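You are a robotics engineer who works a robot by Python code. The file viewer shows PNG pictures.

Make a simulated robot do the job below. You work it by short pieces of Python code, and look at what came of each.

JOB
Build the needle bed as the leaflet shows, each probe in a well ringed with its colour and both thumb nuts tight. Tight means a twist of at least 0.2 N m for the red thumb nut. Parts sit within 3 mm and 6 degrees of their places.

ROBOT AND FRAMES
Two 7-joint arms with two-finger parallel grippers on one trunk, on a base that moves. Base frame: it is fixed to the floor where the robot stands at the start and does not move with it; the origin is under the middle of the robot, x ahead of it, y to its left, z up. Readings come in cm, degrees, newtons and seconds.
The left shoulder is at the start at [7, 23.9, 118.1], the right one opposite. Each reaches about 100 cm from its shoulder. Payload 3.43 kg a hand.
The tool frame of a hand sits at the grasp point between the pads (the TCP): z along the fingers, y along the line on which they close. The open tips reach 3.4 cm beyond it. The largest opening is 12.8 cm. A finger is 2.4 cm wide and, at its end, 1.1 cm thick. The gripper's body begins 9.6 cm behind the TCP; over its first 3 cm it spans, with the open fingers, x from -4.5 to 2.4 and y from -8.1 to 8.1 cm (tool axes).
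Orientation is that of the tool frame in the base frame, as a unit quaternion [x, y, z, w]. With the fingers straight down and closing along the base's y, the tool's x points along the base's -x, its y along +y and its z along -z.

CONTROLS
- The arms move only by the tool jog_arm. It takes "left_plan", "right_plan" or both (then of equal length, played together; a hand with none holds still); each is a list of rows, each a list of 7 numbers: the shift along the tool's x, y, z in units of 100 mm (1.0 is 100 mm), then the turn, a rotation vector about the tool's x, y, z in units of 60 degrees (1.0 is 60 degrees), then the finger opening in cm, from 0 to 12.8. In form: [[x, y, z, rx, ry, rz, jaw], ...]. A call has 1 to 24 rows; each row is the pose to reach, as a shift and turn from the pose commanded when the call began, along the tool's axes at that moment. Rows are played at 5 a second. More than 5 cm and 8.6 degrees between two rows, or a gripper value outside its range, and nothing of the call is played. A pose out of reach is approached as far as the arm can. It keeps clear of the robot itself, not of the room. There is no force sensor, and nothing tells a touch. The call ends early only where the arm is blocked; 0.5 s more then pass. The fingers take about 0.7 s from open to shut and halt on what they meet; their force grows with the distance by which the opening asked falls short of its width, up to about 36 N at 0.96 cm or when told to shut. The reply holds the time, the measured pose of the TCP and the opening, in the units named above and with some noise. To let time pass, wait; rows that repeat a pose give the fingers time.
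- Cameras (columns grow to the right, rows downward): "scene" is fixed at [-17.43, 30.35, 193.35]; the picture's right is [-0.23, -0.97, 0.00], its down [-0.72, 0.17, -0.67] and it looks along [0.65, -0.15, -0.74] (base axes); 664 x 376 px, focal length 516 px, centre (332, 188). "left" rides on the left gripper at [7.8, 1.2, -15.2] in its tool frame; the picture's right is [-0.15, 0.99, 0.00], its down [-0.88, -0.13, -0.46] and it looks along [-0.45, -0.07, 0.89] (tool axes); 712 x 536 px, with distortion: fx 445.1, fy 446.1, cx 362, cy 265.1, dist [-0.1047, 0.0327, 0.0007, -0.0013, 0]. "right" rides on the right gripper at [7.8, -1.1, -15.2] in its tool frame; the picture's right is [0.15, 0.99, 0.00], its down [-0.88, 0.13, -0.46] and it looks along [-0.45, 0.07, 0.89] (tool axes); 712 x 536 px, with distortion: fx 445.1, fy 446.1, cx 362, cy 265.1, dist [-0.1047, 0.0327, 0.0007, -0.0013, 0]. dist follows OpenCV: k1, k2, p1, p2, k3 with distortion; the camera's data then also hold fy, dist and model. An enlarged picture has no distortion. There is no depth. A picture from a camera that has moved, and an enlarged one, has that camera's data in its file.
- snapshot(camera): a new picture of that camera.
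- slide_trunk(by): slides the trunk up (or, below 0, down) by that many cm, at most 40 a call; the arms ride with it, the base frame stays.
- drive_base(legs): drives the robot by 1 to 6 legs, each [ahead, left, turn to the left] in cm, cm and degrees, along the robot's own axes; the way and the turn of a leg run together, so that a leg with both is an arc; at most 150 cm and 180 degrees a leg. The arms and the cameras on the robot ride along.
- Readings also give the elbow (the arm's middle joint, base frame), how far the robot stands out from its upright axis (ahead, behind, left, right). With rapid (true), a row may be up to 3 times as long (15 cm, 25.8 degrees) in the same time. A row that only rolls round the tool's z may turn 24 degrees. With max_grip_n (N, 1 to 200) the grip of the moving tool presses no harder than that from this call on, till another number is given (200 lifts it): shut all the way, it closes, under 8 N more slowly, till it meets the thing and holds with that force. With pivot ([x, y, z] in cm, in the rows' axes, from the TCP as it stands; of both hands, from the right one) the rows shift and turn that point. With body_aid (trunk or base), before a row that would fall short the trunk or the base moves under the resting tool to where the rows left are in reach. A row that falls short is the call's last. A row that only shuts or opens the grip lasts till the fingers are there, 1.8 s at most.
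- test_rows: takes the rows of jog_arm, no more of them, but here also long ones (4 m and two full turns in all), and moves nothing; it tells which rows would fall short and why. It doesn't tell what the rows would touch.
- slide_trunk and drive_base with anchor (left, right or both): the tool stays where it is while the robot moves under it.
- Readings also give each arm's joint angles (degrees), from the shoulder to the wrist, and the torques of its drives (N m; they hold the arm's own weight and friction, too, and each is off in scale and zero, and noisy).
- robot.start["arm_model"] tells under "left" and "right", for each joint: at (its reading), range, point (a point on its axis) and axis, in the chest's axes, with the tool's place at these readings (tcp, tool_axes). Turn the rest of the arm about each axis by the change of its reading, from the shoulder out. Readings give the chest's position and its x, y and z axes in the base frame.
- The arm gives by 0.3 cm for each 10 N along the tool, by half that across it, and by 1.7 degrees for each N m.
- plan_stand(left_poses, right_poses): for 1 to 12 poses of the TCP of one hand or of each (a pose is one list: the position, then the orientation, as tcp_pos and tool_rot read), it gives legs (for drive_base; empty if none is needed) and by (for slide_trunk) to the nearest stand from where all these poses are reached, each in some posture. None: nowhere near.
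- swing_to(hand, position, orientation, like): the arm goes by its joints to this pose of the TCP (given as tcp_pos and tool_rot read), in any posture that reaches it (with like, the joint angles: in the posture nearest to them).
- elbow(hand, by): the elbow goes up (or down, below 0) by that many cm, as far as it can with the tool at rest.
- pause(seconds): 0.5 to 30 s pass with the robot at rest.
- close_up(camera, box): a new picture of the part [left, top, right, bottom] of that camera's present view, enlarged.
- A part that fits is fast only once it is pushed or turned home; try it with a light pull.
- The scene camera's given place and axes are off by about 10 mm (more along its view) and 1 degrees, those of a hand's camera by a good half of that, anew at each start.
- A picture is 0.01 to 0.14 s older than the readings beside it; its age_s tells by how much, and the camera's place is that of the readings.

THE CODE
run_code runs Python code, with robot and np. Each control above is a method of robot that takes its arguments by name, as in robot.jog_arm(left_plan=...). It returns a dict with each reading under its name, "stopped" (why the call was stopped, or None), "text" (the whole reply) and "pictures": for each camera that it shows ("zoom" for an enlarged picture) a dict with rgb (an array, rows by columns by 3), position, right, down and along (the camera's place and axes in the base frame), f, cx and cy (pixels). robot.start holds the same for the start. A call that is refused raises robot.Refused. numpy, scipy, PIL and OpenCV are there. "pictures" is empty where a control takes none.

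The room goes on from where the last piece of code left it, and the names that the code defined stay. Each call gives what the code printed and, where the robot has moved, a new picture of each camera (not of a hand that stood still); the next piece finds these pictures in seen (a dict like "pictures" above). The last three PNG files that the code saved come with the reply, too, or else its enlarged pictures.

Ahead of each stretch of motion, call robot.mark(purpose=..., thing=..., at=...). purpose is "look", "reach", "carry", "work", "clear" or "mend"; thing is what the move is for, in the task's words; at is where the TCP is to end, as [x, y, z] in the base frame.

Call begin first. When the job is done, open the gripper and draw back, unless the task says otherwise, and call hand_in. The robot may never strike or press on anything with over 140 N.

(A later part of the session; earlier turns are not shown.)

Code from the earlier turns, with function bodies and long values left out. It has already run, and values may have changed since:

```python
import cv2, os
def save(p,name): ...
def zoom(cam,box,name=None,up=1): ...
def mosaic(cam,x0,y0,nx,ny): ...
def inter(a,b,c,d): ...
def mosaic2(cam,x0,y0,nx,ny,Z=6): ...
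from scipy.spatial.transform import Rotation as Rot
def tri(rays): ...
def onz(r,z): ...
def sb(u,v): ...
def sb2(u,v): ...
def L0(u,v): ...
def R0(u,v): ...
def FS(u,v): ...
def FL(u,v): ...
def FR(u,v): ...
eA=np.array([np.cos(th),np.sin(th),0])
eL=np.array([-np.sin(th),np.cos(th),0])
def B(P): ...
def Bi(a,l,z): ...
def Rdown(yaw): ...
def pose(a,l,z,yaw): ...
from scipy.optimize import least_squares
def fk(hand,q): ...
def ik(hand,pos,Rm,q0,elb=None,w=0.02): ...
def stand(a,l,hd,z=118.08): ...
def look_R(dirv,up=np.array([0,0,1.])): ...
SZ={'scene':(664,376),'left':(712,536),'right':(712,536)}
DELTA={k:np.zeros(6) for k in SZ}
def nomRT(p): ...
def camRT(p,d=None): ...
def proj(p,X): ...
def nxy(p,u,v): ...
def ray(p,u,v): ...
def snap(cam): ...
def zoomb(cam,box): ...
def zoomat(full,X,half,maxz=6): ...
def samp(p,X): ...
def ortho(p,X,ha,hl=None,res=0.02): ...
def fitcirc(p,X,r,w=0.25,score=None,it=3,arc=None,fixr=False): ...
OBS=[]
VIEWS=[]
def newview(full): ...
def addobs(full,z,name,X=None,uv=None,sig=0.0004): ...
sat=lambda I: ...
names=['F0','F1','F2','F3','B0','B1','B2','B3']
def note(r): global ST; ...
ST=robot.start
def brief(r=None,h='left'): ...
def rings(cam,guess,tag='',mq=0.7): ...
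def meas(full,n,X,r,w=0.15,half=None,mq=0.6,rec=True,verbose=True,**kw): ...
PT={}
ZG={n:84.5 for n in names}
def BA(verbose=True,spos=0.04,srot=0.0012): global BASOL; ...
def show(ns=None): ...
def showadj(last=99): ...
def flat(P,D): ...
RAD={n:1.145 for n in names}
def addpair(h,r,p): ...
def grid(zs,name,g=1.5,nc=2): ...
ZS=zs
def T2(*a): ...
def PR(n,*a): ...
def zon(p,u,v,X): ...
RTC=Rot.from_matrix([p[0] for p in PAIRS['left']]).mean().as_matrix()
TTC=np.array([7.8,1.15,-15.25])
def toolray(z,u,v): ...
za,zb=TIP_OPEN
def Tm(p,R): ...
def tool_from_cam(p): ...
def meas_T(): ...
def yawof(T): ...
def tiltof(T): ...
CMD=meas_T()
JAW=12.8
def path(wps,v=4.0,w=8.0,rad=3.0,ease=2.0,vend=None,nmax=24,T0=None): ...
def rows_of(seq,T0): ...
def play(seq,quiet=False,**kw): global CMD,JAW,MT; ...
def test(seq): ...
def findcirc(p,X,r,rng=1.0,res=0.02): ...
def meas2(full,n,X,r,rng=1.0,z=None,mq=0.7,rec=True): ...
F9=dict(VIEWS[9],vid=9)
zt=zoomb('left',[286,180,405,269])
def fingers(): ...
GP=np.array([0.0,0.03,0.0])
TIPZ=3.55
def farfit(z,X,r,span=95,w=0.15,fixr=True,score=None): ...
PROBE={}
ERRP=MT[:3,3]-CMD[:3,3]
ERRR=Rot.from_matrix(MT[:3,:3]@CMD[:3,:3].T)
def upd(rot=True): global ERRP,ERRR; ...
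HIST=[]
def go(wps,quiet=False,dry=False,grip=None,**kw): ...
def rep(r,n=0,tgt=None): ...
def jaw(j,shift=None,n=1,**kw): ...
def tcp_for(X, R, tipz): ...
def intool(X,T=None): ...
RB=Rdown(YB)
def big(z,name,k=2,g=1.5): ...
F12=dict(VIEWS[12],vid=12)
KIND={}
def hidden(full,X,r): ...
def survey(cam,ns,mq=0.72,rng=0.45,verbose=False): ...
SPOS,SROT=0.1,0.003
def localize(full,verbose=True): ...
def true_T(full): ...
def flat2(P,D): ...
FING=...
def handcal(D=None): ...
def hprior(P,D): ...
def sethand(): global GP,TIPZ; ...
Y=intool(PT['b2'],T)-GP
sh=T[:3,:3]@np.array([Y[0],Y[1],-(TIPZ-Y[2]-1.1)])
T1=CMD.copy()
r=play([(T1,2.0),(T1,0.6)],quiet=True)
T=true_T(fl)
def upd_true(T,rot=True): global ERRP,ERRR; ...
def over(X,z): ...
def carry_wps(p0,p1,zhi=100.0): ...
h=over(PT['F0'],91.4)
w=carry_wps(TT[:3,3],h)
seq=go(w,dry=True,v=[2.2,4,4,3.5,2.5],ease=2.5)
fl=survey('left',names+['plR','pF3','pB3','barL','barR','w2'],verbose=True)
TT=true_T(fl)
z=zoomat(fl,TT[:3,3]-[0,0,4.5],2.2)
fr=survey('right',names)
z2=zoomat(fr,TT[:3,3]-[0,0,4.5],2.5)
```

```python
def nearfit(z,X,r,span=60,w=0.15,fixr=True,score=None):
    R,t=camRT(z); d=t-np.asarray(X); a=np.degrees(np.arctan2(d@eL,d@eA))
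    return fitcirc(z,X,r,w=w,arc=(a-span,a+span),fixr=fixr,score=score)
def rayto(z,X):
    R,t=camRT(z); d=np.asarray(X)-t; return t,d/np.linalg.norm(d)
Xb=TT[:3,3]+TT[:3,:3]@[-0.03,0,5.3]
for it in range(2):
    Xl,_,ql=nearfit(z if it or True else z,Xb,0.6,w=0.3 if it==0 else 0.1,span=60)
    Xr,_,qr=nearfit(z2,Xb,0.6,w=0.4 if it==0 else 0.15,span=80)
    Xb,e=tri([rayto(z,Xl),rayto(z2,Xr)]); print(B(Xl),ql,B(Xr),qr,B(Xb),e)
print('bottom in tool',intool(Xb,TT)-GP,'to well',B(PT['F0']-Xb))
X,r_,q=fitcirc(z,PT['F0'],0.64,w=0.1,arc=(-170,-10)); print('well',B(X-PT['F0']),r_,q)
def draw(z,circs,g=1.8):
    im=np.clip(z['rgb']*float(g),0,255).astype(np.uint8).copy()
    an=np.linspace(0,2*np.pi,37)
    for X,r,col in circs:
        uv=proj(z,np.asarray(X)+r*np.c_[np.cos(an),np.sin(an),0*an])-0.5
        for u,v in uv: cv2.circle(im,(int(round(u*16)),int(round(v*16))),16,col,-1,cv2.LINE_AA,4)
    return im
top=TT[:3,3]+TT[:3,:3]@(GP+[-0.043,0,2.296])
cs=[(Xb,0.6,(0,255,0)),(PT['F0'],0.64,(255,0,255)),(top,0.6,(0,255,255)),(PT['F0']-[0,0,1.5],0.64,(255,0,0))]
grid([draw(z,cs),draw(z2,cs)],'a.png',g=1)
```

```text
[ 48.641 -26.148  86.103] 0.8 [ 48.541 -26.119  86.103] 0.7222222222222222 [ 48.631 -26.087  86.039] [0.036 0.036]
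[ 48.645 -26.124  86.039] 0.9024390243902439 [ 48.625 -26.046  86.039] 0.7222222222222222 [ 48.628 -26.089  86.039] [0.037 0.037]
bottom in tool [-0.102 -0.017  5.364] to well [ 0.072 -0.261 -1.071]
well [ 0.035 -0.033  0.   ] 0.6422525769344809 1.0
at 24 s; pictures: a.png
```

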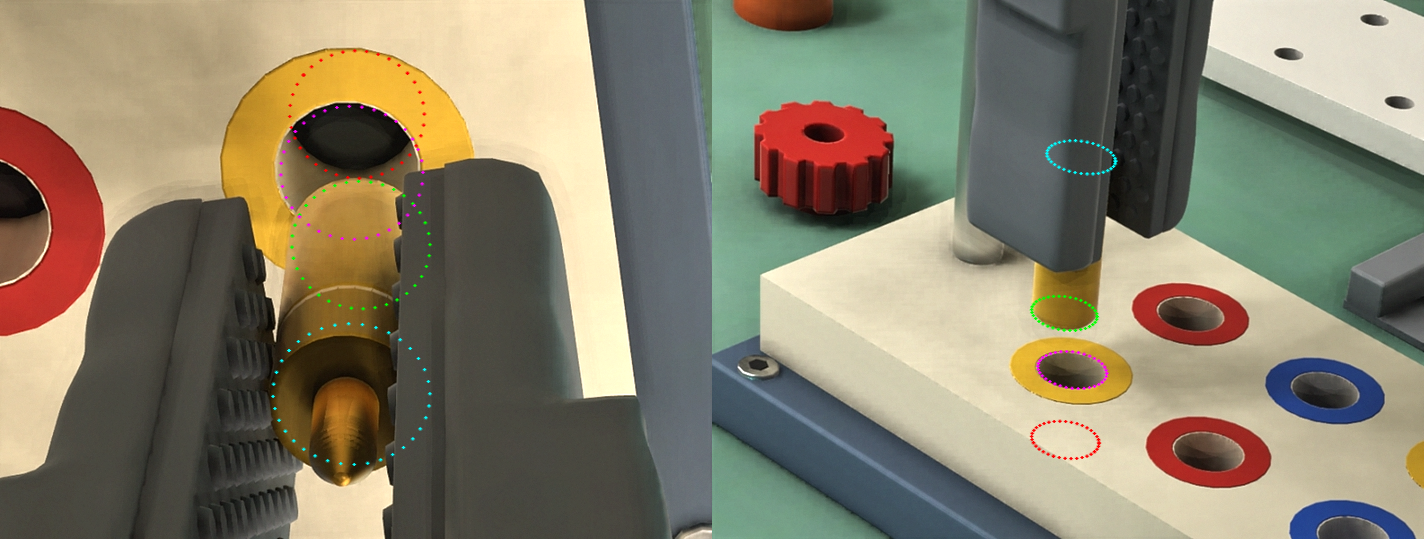

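```python
_zoomat=zoomat
def zoomat(full,X,half,maxz=6):
    z=_zoomat(full,X,half,maxz)
    if 'adj' in full: z['adj']=full['adj']
    return z
z['adj']=fl['adj']; z2['adj']=fr['adj']
def bottom(z,z2,Xb,r=0.6):
    for it in range(2):
        Xl,_,ql=nearfit(z,Xb,r,w=0.2 if it==0 else 0.1,span=55)
        Xr,_,qr=nearfit(z2,Xb,r,w=0.3 if it==0 else 0.15,span=80)
        Xb,e=tri([rayto(z,Xl),rayto(z2,Xr)])
    print(' bottom',B(Xb),'q',round(ql,2),round(qr,2),'gap',e[0].round(3)*2); return Xb,min(ql,qr),e[0]*2
Xb,_,_=bottom(z,z2,Xb)
print('bottom in tool',intool(Xb,TT)-GP,'to well',B(PT['F0']-Xb))
X,r_,q=fitcirc(z,PT['F0'],0.64,w=0.1,arc=(-170,-10)); print('well',B(X-PT['F0']),r_,q)
for d in (1.3,1.4,1.5):
    X,r_,q=farfit(z,PT['F0']-[0,0,d],0.64,span=40,w=0.15); print(d,B(X-PT['F0']),q)
```

```text
bottom [ 48.604 -26.089  86.065] q 0.89 0.72 gap 0.008
bottom in tool [-0.103  0.007  5.339] to well [ 0.096 -0.262 -1.096]
well [-0.002  0.009  0.   ] 0.6428585958613003 1.0
1.3 [-0.224  0.025 -1.3  ] 0.7037037037037037
1.4 [-0.208  0.06  -1.4  ] 0.7037037037037037
1.5 [-0.019 -0.043 -1.5  ] 0.8518518518518519
at 24 s; pictures: none, as the robot has not moved
```

```python
def rel(d,n=3,j=None,dR=None,quiet=False,first=None,**kw):
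    """small straight move by d (world), eased; first: part of d that is done early"""
    d=np.array(d,float); seq=[]
    s=np.cumsum(np.sin(np.pi*(np.arange(n)+.5)/n)); s/=s[-1]
    for k in range(n):
        T=CMD.copy(); sl=s[k] if first is None else min(1,(k+1)/first)
        T[:2,3]+=d[:2]*sl; T[2,3]+=d[2]*s[k]
        if dR is not None: T[:3,:3]=Rot.from_rotvec(np.array(dR)*sl).as_matrix()@T[:3,:3]
        seq.append((T,JAW if j is None else JAW+(j-JAW)*(k+1)/n))
    r=play(seq,quiet=True,**kw)
    if not quiet: rep(r,n)
    return r
BEDLM=names+['plR','pF3','pB3','barL','barR']
def lookL(ns):
    global fl,TT
    fl=survey('left',ns); localize(fl); TT=true_T(fl); return fl
HB=intool(Xb,TT)
d=PT['F0']+[0,0,0.25]-Xb
rel(d,n=2,first=1)
lookL(BEDLM); Xb=TT[:3,3]+TT[:3,:3]@HB; print('pred',B(Xb-PT['F0']))
z=zoomat(fl,Xb+[0,0,1],2.0); z2=zoomat(fr,Xb,2.5)
cs=[(Xb,0.6,(0,255,0)),(PT['F0'],0.64,(255,0,255))]
grid([draw(z,cs),draw(z2,cs)],'a.png',g=1)
```

```text
t 24.8 rows 2 at [ 48.843 -26.548  90.661] miss None yaw 137.17 tilt [ 0.23 -0.11] w 1.1 err [-0.07  0.02  0.06]
   q [67.5, 96.4, -100.5, 137.5, -114.1, 66.7, 3.5] tq [3.05, 6.73, 7.29, 2.11, -0.18, 0.07, 0.09] elb [ 47.   4. 129.] chest 128.78
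 loc left 19 ['F1', 'F2', 'B1', 'B2', 'B3', 'plR', 'pF3', 'pB3'] adj [-0.1   0.04 -0.07] [0.1  0.13 0.06] maxres 0.27 mrad
pred [ 0.052 -0.018  0.309]
at 25 s; pictures: scene, left, a.png
```

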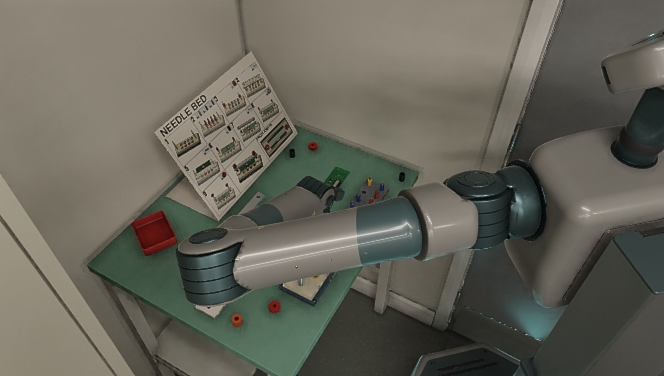

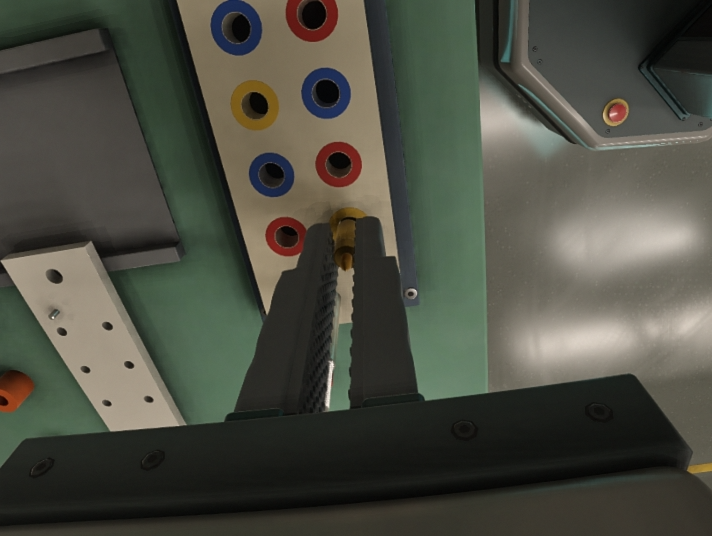

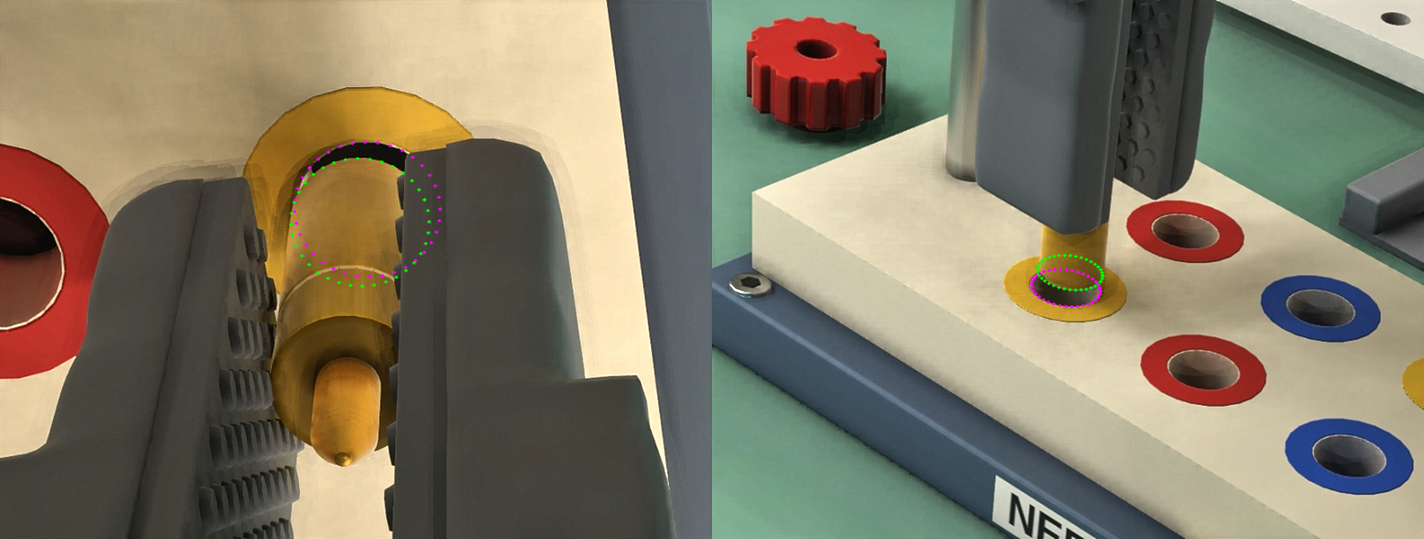

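```python
zb4=zoomb('left',[286,190,405,279])
d=PT['F0']-Xb; d[:2]*=0.8; d[2]-=1.42
rel(d,n=4,first=1)
lookL(BEDLM); Xb=TT[:3,3]+TT[:3,:3]@HB; print('pred',B(Xb-PT['F0']))
zaf=zoomb('left',[286,190,405,279]); z2=zoomat(fr,PT['F0']+[0,0,1],2.5)
grid([zb4,zaf,z2],'a.png',g=1.8)
```

```text
t 26.0 rows 4 at [ 48.635 -26.475  88.935] miss None yaw 137.18 tilt [0.38 0.05] w 1.1 err [-0.24  0.08  0.07]
   q [65.8, 95.1, -102.0, 136.4, -116.9, 64.5, 4.8] tq [3.59, 7.4, 6.78, 2.83, 0.11, 0.2, 0.21] elb [ 48.   3. 128.] chest 128.78
 loc left 20 ['F1', 'F2', 'B1', 'B2', 'B3', 'plR', 'pF3', 'pB3'] adj [ 0.01  0.02 -0.06] [-0.01  0.08  0.  ] maxres 0.18 mrad
pred [-0.037  0.012 -1.427]
at 26 s; pictures: scene, left, a.png
```

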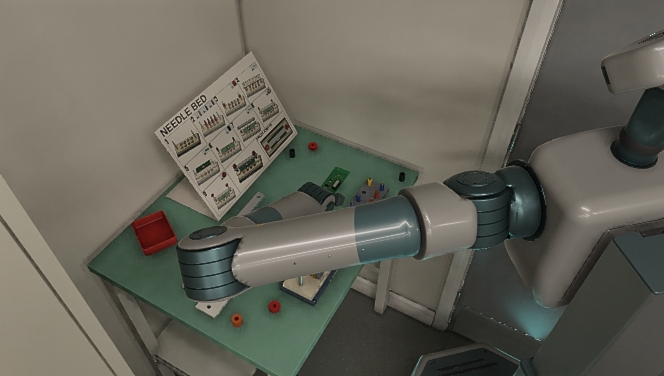

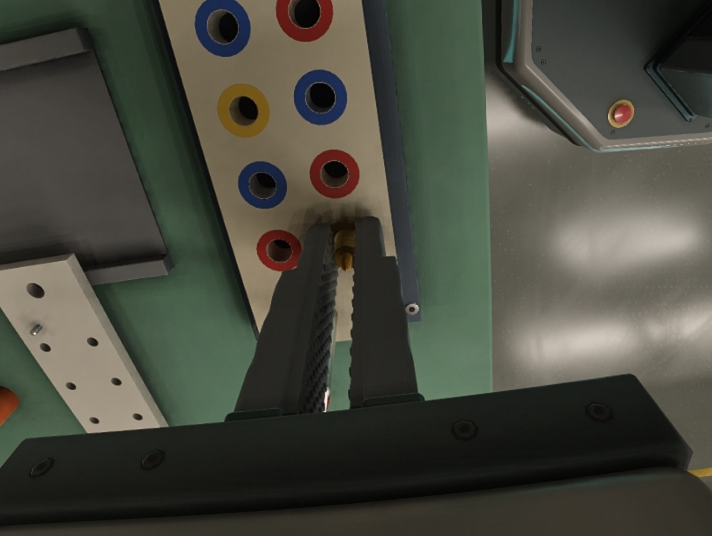

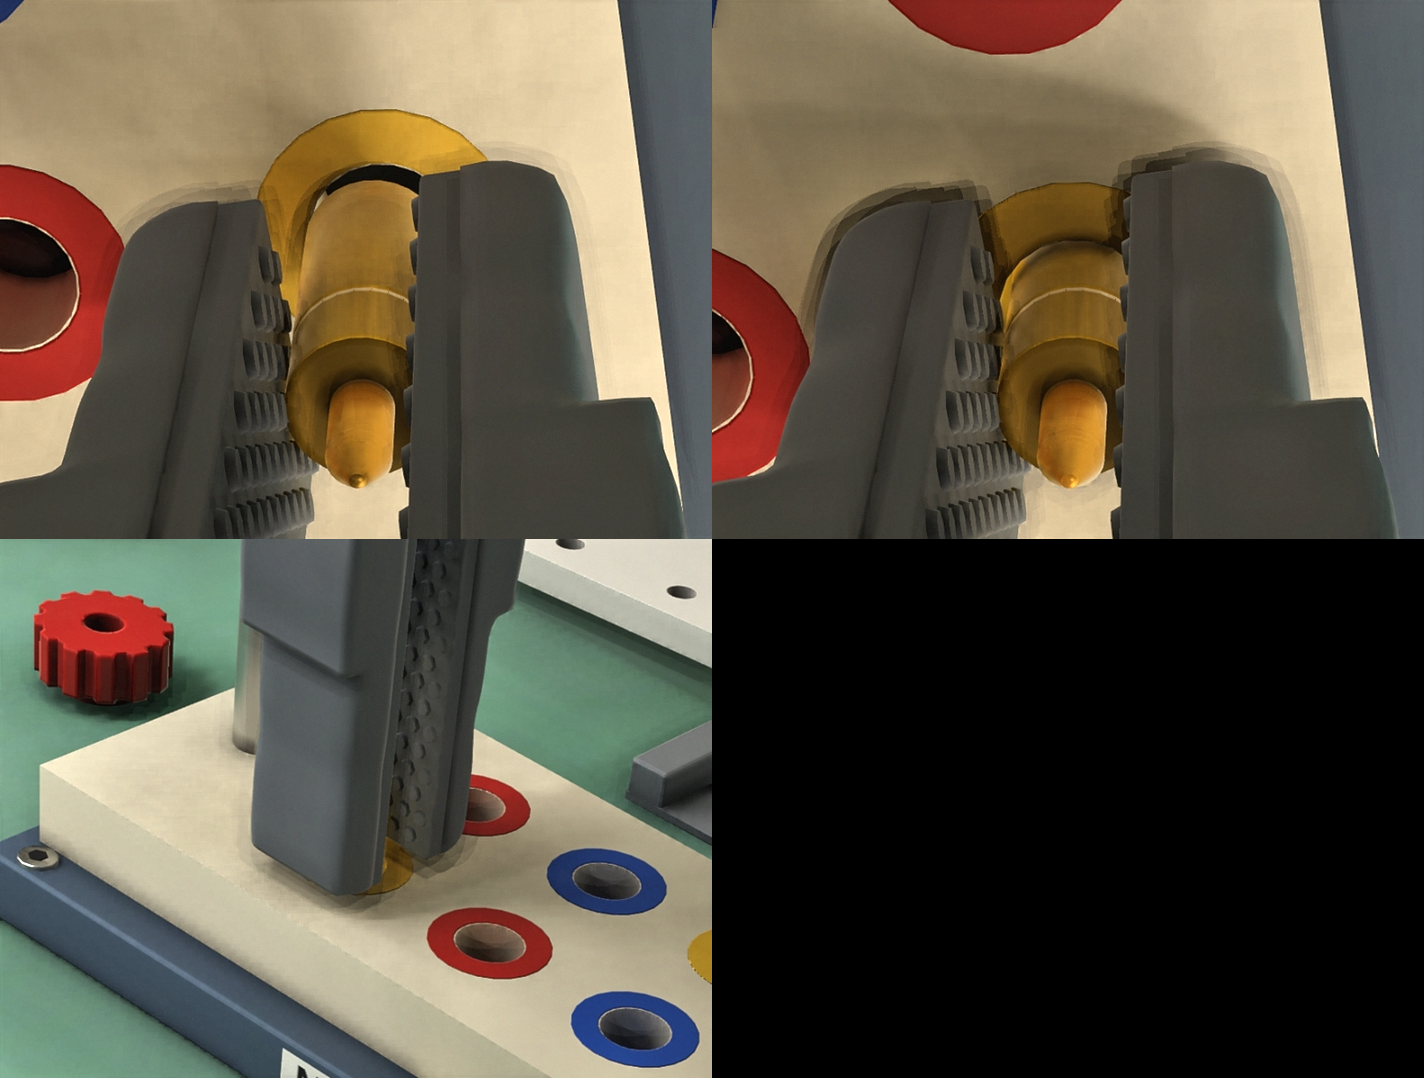

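```python
ERR={}
def store(key):
    upd_true(TT); ERR[key]=(ERRP.copy(),ERRR)
def use(key):
    global ERRP,ERRR
    ERRP,ERRR=ERR[key][0].copy(),ERR[key][1]
ERR['rack']=(Bi(-0.12,-0.05,-0.03),Rot.from_euler('z',0.1,degrees=True))
ERR['rack']=(ERR['rack'][0],Rot.from_matrix(HIST[0][1][:3,:3]@HIST[0][0][:3,:3].T))
store('bed')
def go2(wps,key,pre=None,**kw):
    """first waypoint relative to the present error, the later ones with the error stored for the goal"""
    e0=(TT[:3,3]-CMD[:3,3]); use(key); w2=[]
    for i,(p,R,j) in enumerate(wps):
        w2.append((np.array(p,float)-(e0 if i==0 else ERRP),None if (R is None) else ERRR.inv()*R,j))
    dry=kw.pop('dry',False); grip=kw.pop('grip',None)
    global JAW
    j0=JAW
    if pre: JAW=pre[-1]
    seq=path(w2,**kw); JAW=j0
    if pre: seq=[(CMD.copy(),j) for j in pre]+seq
    if dry: print(len(seq),'rows',test(seq)); return seq
    r=play(seq,quiet=True,**({'max_grip_n':grip} if grip else {})); rep(r,len(seq),wps[-1][0]); return r
INRACK=[n for n in PROBE if n!='b2']
def reach_probe(n):
    p0=TT[:3,3]; a0,l0,_=B(p0); g=tcp_for(PT[n],RB,PT[n][2]-1.12); a1,l1,_=B(g)
    robot.mark(purpose='clear',thing='probe in its well',at=over(p0,p0[2]+5).tolist())
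    jaw(2.0)
    robot.mark(purpose='reach',thing=COL[n]+' probe',at=g.tolist())
    if l0>-31: w=[(over(p0,p0[2]+6.5),None,2.0),(Bi(a0,-35.5,99.3),RB,2.4)]; v=[3,4]
    else: w=[(over(p0,100),None,2.1)]; v=[3.5]
    w+=[(Bi(a0*.5+a1*.5,-45.5,99.3),RB,2.6),(over(g,g[2]+6),RB,2.6),(g,RB,2.6)]; v+=[4,4,2.5]
    go2(w,'rack',v=v,ease=2.2)
    lookL(INRACK+['pcbL','pcbR']); store('rack')
    Y=intool(PT[n],TT)-GP; print(' probe in tool',Y); return Y
COL={'b3':'yellow','b2':'yellow','b1':'blue','b0':'blue','f3':'blue','f2':'red','f1':'red','f0':'red'}
Y=reach_probe('f2')
z2=zoomat(fr,PT['F0']+[0,0,1],2.5); z=zoomat(fl,PT['f2'],2); grid([z,z2],'a.png',g=1.8)
```

```text
t 26.9 rows 1 at [ 48.582 -26.529  88.76 ] miss None yaw 137.12 tilt [0.21 0.12] w 2.02 err [-0.29  0.02 -0.11]
   q [65.7, 95.0, -102.1, 136.4, -116.9, 64.5, 4.9] tq [4.55, 7.96, 8.14, 2.65, 0.04, 0.18, 0.05] elb [ 48.   3. 128.] chest 128.78
t 30.4 rows 15 at [ 47.485 -58.648  87.57 ] miss [0.01  0.015 0.078] yaw 137.22 tilt [ 0.24 -0.18] w 2.61 err [-0.11 -0.03  0.05]
   q [73.5, 48.3, -97.3, 114.3, -108.9, 77.0, 26.4] tq [20.15, 2.43, 9.72, 1.86, -0.24, 0.06, 0.01] elb [ 59. -28. 120.] chest 128.96
 loc left 21 ['b3', 'f3', 'f2', 'f1', 'pcbL', 'pcbR'] adj [-0.03 -0.03 -0.  ] [-0.01  0.07  0.07] maxres 0.17 mrad
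 probe in tool [-0.007 -0.032  2.436]
at 30 s; pictures: scene, left, a.png
```

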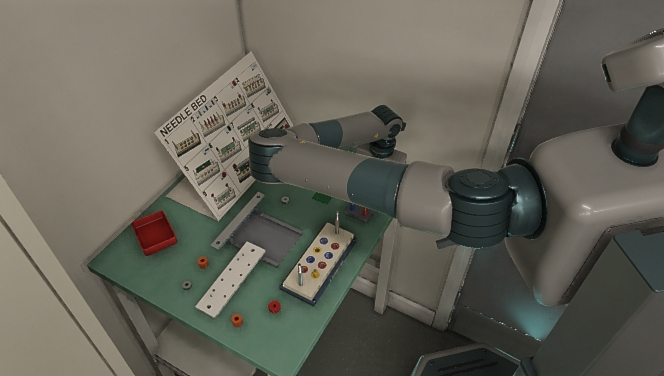

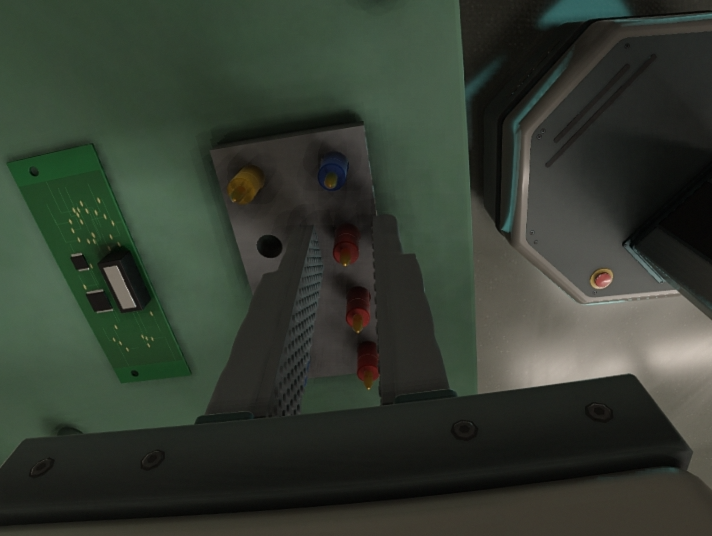

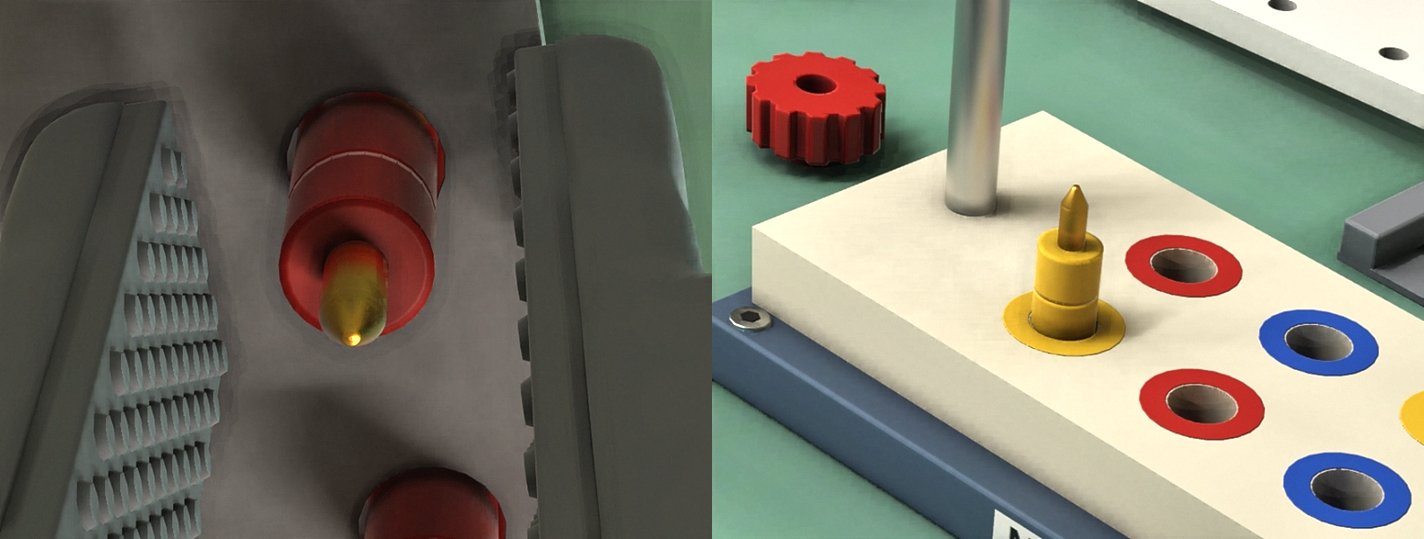

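```python
print('tip z',zon(z2,1076-712,185,PT['F0']))
PLEN=3.04
def grip_probe(n,Y):
    global HB
    if abs(Y[1])>0.05 or abs(Y[0])>0.2 or not 2.2<Y[2]<2.55:
        dz=0 if 2.2<Y[2]<2.55 else Y[2]-2.35
        T1=CMD.copy(); T1[:3,3]+=TT[:3,:3]@np.array([Y[0],Y[1],dz]); r=play([(T1,2.0),(T1,0.6)],quiet=True); rep(r,2)
        lookL([k for k in INRACK if k!=n]+['pcbL','pcbR']); Y=intool(PT[n],TT)-GP; print(' in tool',Y)
    else: r=jaw(0.6)
    assert 0.95<r['left_gripper_width']<1.3
    INRACK.remove(n); HB=GP+[Y[0],0,Y[2]+PLEN]
def freewells(): return [w for w in names if w not in FILLED]
FILLED=['F0']
def measure_held(well):
    global HB,Xb,z,z2
    lookL([w for w in names if w!=well]+['plR','pF3','pB3','barL','barR'])
    Xb=TT[:3,3]+TT[:3,:3]@HB
    z=zoomat(fl,Xb+[0,0,1],2.0); z2=zoomat(fr,Xb,2.5)
    Xl,_,ql=nearfit(z,Xb,0.6,w=0.13,span=55); Xl,_,ql=nearfit(z,Xl,0.6,w=0.06,span=55)
    Xr,_,qr=nearfit(z2,Xb,0.6,w=0.15,span=80)
    X3,e=tri([rayto(z,Xl),rayto(z2,Xr)])
    print(' pred',B(Xb-PT[well]),'left',B(Xl-PT[well]),round(ql,2),'both',B(X3-PT[well]),round(qr,2),'gap',round(2*e[0],3))
    return Xl,ql
def carry_probe(n,well):
    tgt=PT[well]+[0,0,0.45]-RB.apply(HB)
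    robot.mark(purpose='carry',thing=COL[n]+' probe to its '+COL[n]+'-ringed well',at=(tgt-[0,0,1.85]).tolist())
    w=carry_wps(TT[:3,3],tgt); w[0]=(w[0][0],None,None)
    go2(w,'bed',v=[2.2,4,4,3.5,2.0] if len(w)==5 else [2.2,4,4,2.5],ease=2.5)
    Xl,ql=measure_held(well); store('bed'); return Xl,ql
grip_probe('f2',Y)
Xl,ql=carry_probe('f2','B0')
cs=[(Xl,0.6,(0,255,0)),(PT['B0'],0.64,(255,0,255))]
grid([draw(z,cs),draw(z2,cs)],'a.png',g=1)
```

```text
tip z 87.71606125729753
t 30.9 rows 1 at [ 47.481 -58.637  87.547] miss None yaw 137.22 tilt [ 0.17 -0.19] w 1.11 err [-0.11 -0.02  0.03]
   q [73.5, 48.4, -97.3, 114.3, -108.8, 76.9, 26.3] tq [20.07, 3.41, 10.56, 1.97, -0.09, 0.15, 0.01] elb [ 59. -28. 120.] chest 128.96
t 34.8 rows 17 at [ 52.215 -26.54   90.943] miss [ 0.122 -0.207  0.048] yaw 137.3 tilt [-0.06 -0.04] w 1.1 err [-0.12 -0.09  0.06]
   q [70.1, 96.1, -100.2, 132.1, -109.7, 66.7, -2.6] tq [4.58, 6.24, 7.49, 1.45, -0.22, 0.06, 0.21] elb [ 47.   4. 129.] chest 129.1
 loc left 22 ['F0', 'F1', 'F2', 'B1', 'B2', 'plR', 'pF3', 'pB3'] adj [-0.11  0.06  0.05] [0.11 0.04 0.04] maxres 0.24 mrad
 pred [ 0.022 -0.113  0.562] left [ 0.071 -0.108  0.562] 0.86 both [ 0.071 -0.072  0.505] 0.69 gap 0.026
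at 35 s; pictures: scene, left, a.png
```

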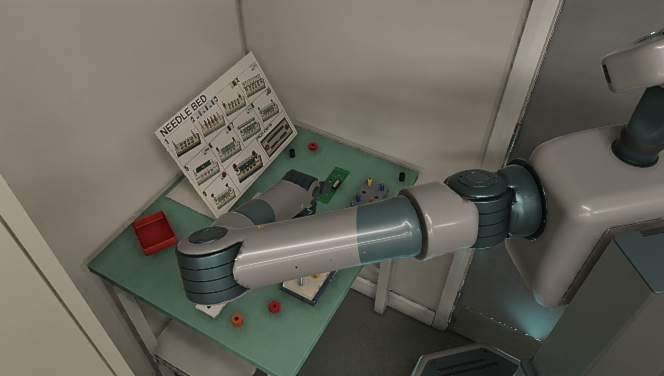

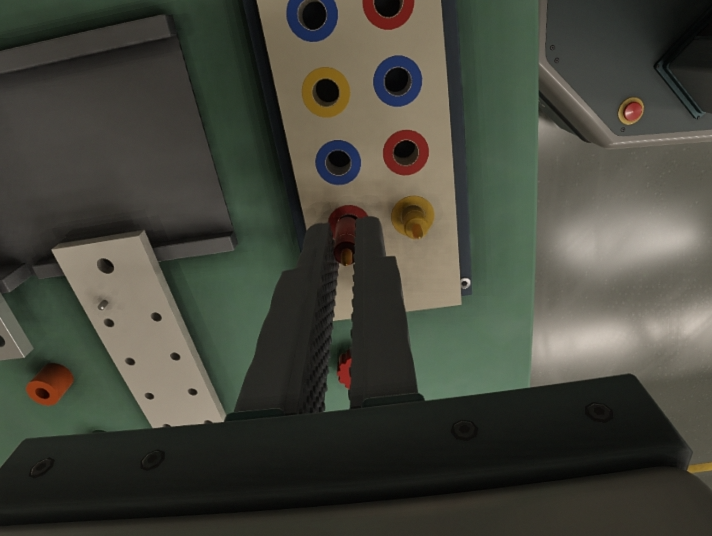

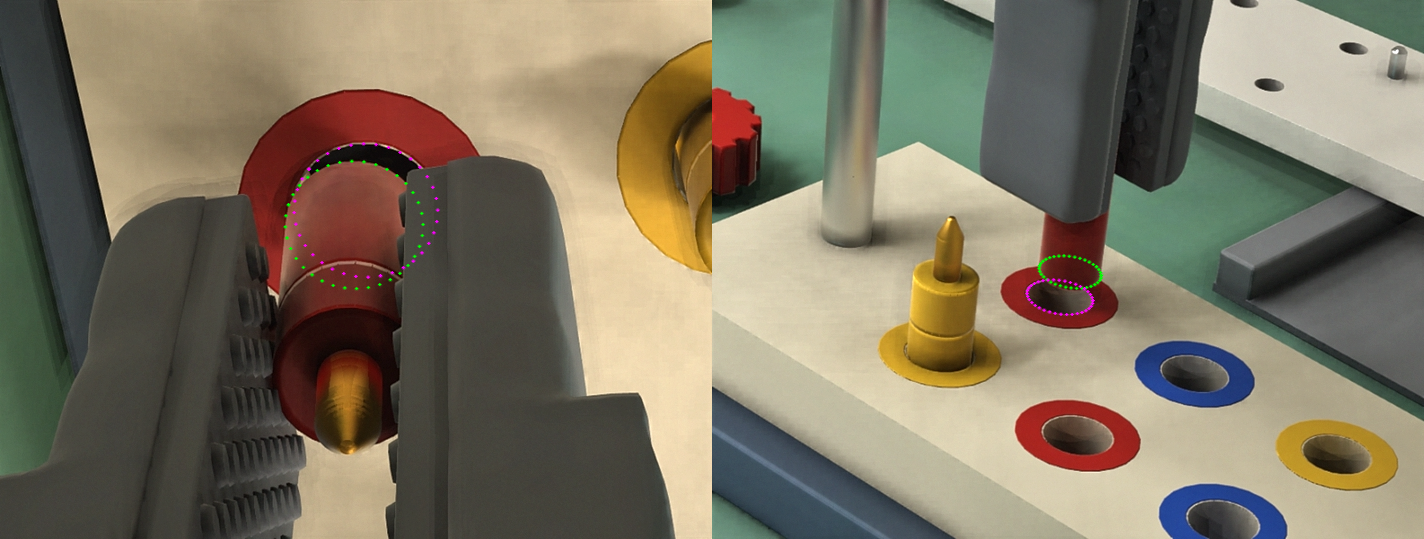

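```python
def slip(a,b):
    """shift (px) of the held part between two equal enlarged pictures"""
    A=a['rgb'][300:520,310:410].astype(np.float32); Bm=b['rgb'][260:539,290:430].astype(np.float32)
    g=lambda I:cv2.Laplacian(cv2.GaussianBlur(I,(0,0),2),cv2.CV_32F)
    m=cv2.matchTemplate(g(Bm),g(A)[:200],cv2.TM_CCOEFF_NORMED); _,mx,_,loc=cv2.minMaxLoc(m); return loc[0]-20,loc[1]-40,round(mx,2)
def insert_probe(well,Xl):
    global zb4,zaf
    off=B(Xl-PT[well]); off[0]=0.4*off[0]+0.6*B(Xb-PT[well])[0]; off[1]=0.7*off[1]+0.3*B(Xb-PT[well])[1]+0.015
    zb4=zoomb('left',[286,190,405,279])
    d=-Bi(*off); d[2]-=1.43
    seq=[]
    for sl,dz in ((1,-0.25*off[2]),(1,-0.8*off[2]),(1,-off[2]-0.35),(1,-off[2]-1.0),(1,d[2])):
        T=CMD.copy(); T[:2,3]+=d[:2]*sl; T[2,3]+=dz; seq.append((T,JAW))
    r=play(seq,quiet=True); rep(r,5)
    lookL([w for w in names if w!=well]+['plR','pF3','pB3','barL','barR']); X=TT[:3,3]+TT[:3,:3]@HB
    zaf=zoomb('left',[286,190,405,279]); s=slip(zb4,zaf); o=B(X-PT[well]); print(' seated',o,'slip px',s)
    ok=o[2]<-1.25 and abs(s[1])<8
    if ok: FILLED.append(well)
    return ok
ok=insert_probe('B0',Xl); print(ok); grid([zb4,zaf],'a.png',g=1.8)
```

```text
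t 36.2 rows 5 at [ 52.04  -26.364  88.903] miss None yaw 137.3 tilt [-0.06 -0.04] w 1.1 err [-0.25 -0.01  0.01]
   q [68.1, 94.8, -101.9, 130.8, -112.4, 63.9, -1.4] tq [3.33, 6.54, 7.74, 2.71, 0.0, 0.03, 0.12] elb [ 48.   3. 129.] chest 129.1
 loc left 23 ['F0', 'F1', 'F2', 'B1', 'B2', 'plR', 'pF3', 'pB3'] adj [-0.03  0.01  0.05] [ 0.12 -0.02  0.06] maxres 0.22 mrad
 seated [-0.059 -0.    -1.481] slip px (0, 0, 0.88)
True
at 36 s; pictures: scene, left, a.png
```

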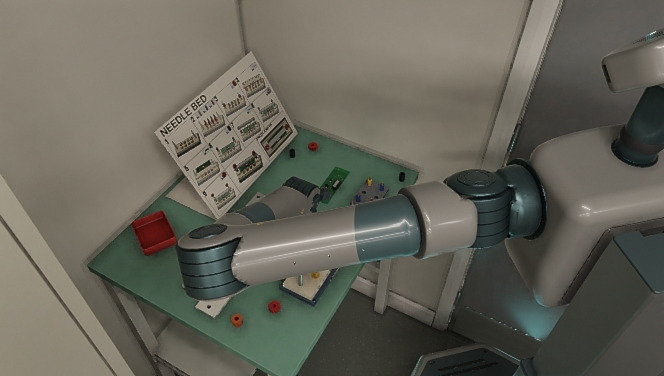

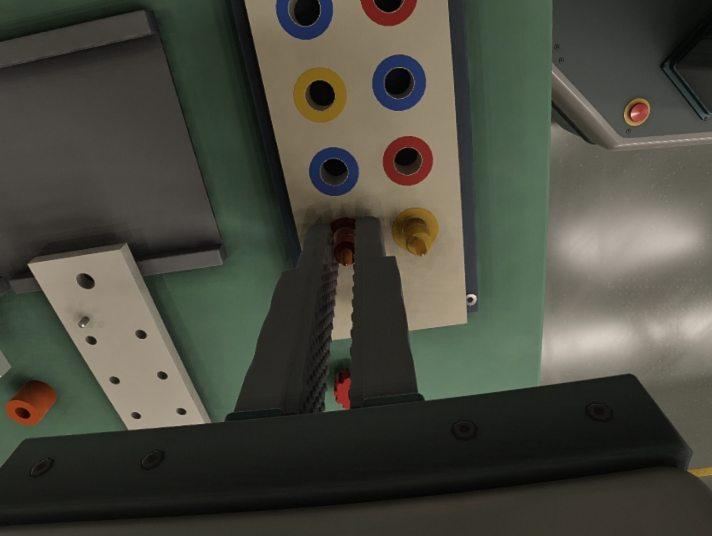

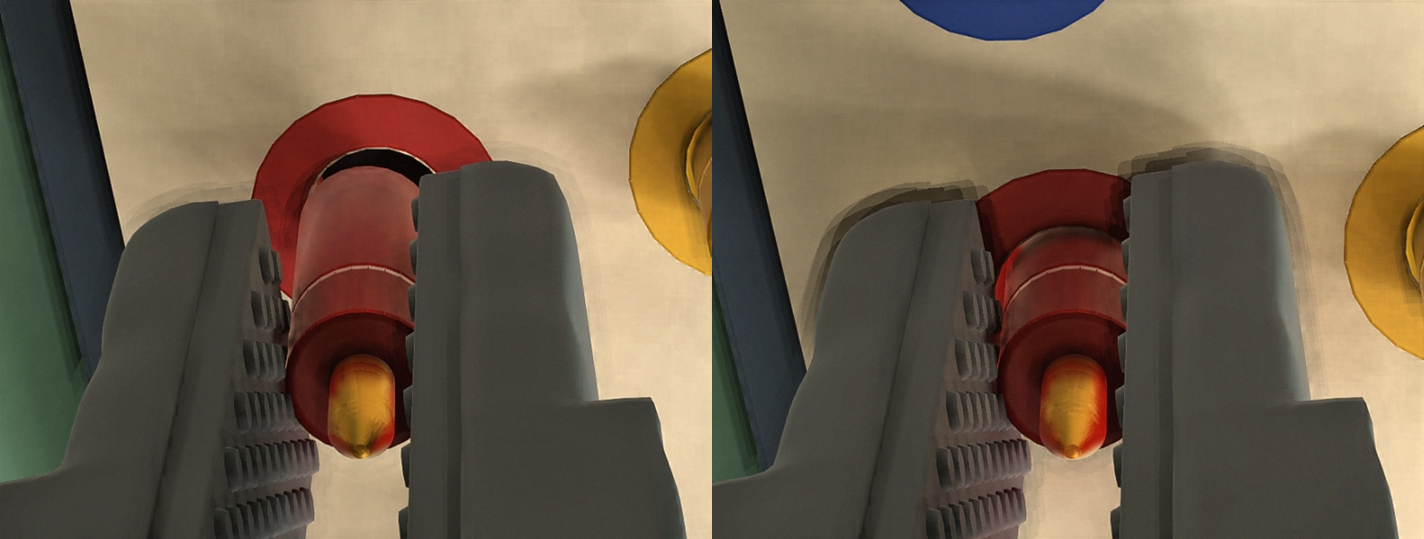

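```python
def do_probe(n,well):
    global Xl
    Y=reach_probe(n); assert abs(Y[1])<0.4 and abs(Y[0])<0.5
    grip_probe(n,Y)
    Xl,ql=carry_probe(n,well)
    cs=[(Xl,0.6,(0,255,0)),(PT[well],0.64,(255,0,255))]; IMS.append(draw(z,cs))
    o=B(Xl-PT[well]); assert ql>0.55 and np.linalg.norm(Xl-Xb)<0.13 and np.hypot(*o[:2])<0.3 and o[2]>0.2,'check hover'
    sh=Bi(-0.03,0,0); globals()['Xb']=Xb+sh
    ok=insert_probe(well,Xl+sh); IMS.append(np.clip(zaf['rgb']*1.8,0,255).astype(np.uint8)); assert ok,'not seated'
IMS=[]
try:
    do_probe('f1','F1'); do_probe('b1','B1')
finally:
    grid(IMS,'a.png',g=1)
```

```text
t 36.7 rows 1 at [ 52.012 -26.322  88.881] miss None yaw 137.28 tilt [-0.12 -0.05] w 2.02 err [-0.28  0.03 -0.01]
   q [68.1, 94.8, -102.0, 130.7, -112.3, 63.8, -1.5] tq [4.35, 7.52, 8.28, 0.92, 0.08, 0.13, 0.13] elb [ 48.   3. 129.] chest 129.1
t 40.2 rows 15 at [ 47.427 -55.085  87.548] miss [-0.038 -0.031  0.056] yaw 137.4 tilt [-0.05  0.06] w 2.52 err [-0.2  -0.08  0.11]
   q [72.6, 52.8, -98.0, 118.3, -110.1, 76.3, 26.3] tq [19.15, 3.87, 10.06, 1.8, -0.24, 0.07, 0.09] elb [ 59. -25. 121.] chest 129.27
 loc left 24 ['b3', 'f1', 'f0', 'pcbL'] adj [-0.03  0.04 -0.06] [ 0.01  0.05 -0.05] maxres 0.14 mrad
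 probe in tool [ 0.027 -0.07   2.359]
t 41.2 rows 2 at [ 47.532 -55.146  87.434] miss None yaw 137.4 tilt [-0.26 -0.01] w 1.09 err [-0.16 -0.12 -0.01]
   q [72.6, 52.9, -97.9, 118.2, -109.9, 76.2, 26.0] tq [18.33, 3.32, 9.06, 2.26, -0.05, 0.06, 0.08] elb [ 59. -24. 120.] chest 129.27
 loc left 25 ['b3', 'b1', 'f3', 'pcbL'] adj [-0.04  0.11  0.1 ] [ 0.06  0.05 -0.03] maxres 0.28 mrad
 in tool [0.037 0.025 2.407]
t 44.7 rows 15 at [ 48.717 -29.603  90.723] miss [ 0.016  0.097 -0.143] yaw 137.43 tilt [-0.2   0.12] w 1.09 err [-0.2   0.09 -0.02]
   q [67.7, 91.6, -99.2, 136.8, -113.5, 68.7, 7.2] tq [5.44, 7.3, 7.84, 2.27, -0.2, 0.03, 0.16] elb [ 50.   1. 128.] chest 129.28
 loc left 26 ['F2', 'F3', 'B1', 'B2', 'B3', 'plR', 'pF3', 'pB3'] adj [0.01 0.13 0.09] [ 0.06  0.07 -0.08] maxres 0.18 mrad
 pred [0.016 0.265 0.407] left [-0.028  0.246  0.407] 0.92 both [-0.024  0.251  0.384] 0.76 gap 0.009
t 46.2 rows 5 at [ 48.703 -29.935  88.965] miss None yaw 137.44 tilt [0.02 0.25] w 1.09 err [-0.25  0.03  0.06]
   q [65.7, 89.5, -100.4, 135.6, -116.5, 67.1, 9.3] tq [5.38, 5.55, 7.46, 4.34, 0.28, -0.78, 0.17] elb [ 50.   1. 127.] chest 129.28
 loc left 27 ['F2', 'F3', 'B2', 'B3', 'plR', 'pF3', 'pB3'] adj [-0.04  0.12 -0.03] [ 0.14  0.1  -0.02] maxres 0.22 mrad
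 seated [-0.023 -0.03  -1.458] slip px (1, 0, 0.67)
t 46.8 rows 1 at [ 48.701 -29.871  88.814] miss None yaw 137.37 tilt [-0.18 -0.17] w 2.04 err [-0.25  0.09 -0.09]
   q [65.6, 89.8, -100.5, 135.5, -116.4, 66.4, 8.9] tq [5.84, 7.68, 7.77, 2.26, -0.29, 0.15, 0.29] elb [ 50.   1. 127.] chest 129.28
t 50.2 rows 14 at [ 51.594 -54.928  87.73 ] miss [0.126 0.117 0.238] yaw 137.33 tilt [ 0.15 -0.03] w 2.52 err [-0.1   0.09  0.29]
   q [73.4, 54.7, -96.9, 113.3, -107.7, 75.4, 19.1] tq [19.23, 3.56, 9.62, 2.11, -0.18, 0.16, 0.1] elb [ 59. -23. 121.] chest 129.13
 loc left 28 ['b3', 'b1', 'f3', 'f0', 'pcbL', 'pcbR'] adj [ 0.07  0.   -0.06] [ 0.01 -0.06  0.04] maxres 0.2 mrad
 probe in tool [0.107 0.21  2.533]
t 50.8 rows 2 at [ 51.466 -54.966  87.628] miss None yaw 137.38 tilt [ 0.15 -0.11] w 1.1 err [-0.02  0.16  0.19]
   q [73.3, 54.6, -96.8, 113.4, -107.8, 75.5, 19.3] tq [20.02, 2.92, 10.28, 1.4, -0.18, 0.21, 0.2] elb [ 59. -23. 120.] chest 129.12
 loc left 29 ['b3', 'f3', 'f0', 'pcbL', 'pcbR'] adj [ 0.05 -0.02 -0.01] [0.02 0.05 0.01] maxres 0.1 mrad
 in tool [0.066 0.044 2.488]
t 54.3 rows 15 at [ 52.22  -29.831  90.901] miss [ 0.118 -0.167 -0.046] yaw 137.42 tilt [ 0.1  -0.38] w 1.1 err [-0.06  0.07  0.04]
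   q [69.4, 91.2, -98.5, 131.6, -110.2, 68.1, 1.9] tq [6.09, 6.42, 8.03, 1.84, -0.13, 0.07, 0.09] elb [ 50.   1. 128.] chest 129.3
 loc left 30 ['F0', 'F1', 'F2', 'F3', 'B2', 'B3', 'plR', 'pF3', 'pB3', 'barL'] adj [-0.07 -0.01  0.01] [ 0.1  -0.01 -0.01] maxres 0.35 mrad
 pred [ 0.087 -0.191  0.426] left [-0.    -0.229  0.426] 0.95 both [ 0.002 -0.232  0.421] 0.76 gap 0.01
t 55.7 rows 5 at [ 52.185 -29.661  89.017] miss None yaw 137.33 tilt [ 0.32 -0.59] w 1.09 err [-0.08  0.04  0.01]
   q [67.4, 90.6, -99.9, 130.6, -112.9, 65.2, 2.6] tq [4.29, 8.57, 7.39, 2.12, 0.03, 0.65, 0.2] elb [ 50.   1. 128.] chest 129.31
 loc left 31 ['F0', 'F1', 'F2', 'F3', 'B2', 'B3', 'plR', 'pF3', 'pB3'] adj [-0.11  0.09  0.02] [0.1  0.08 0.03] maxres 0.26 mrad
 seated [ 0.003  0.086 -1.445] slip px (0, 0, 0.63)
at 56 s; pictures: scene, left, a.png
```

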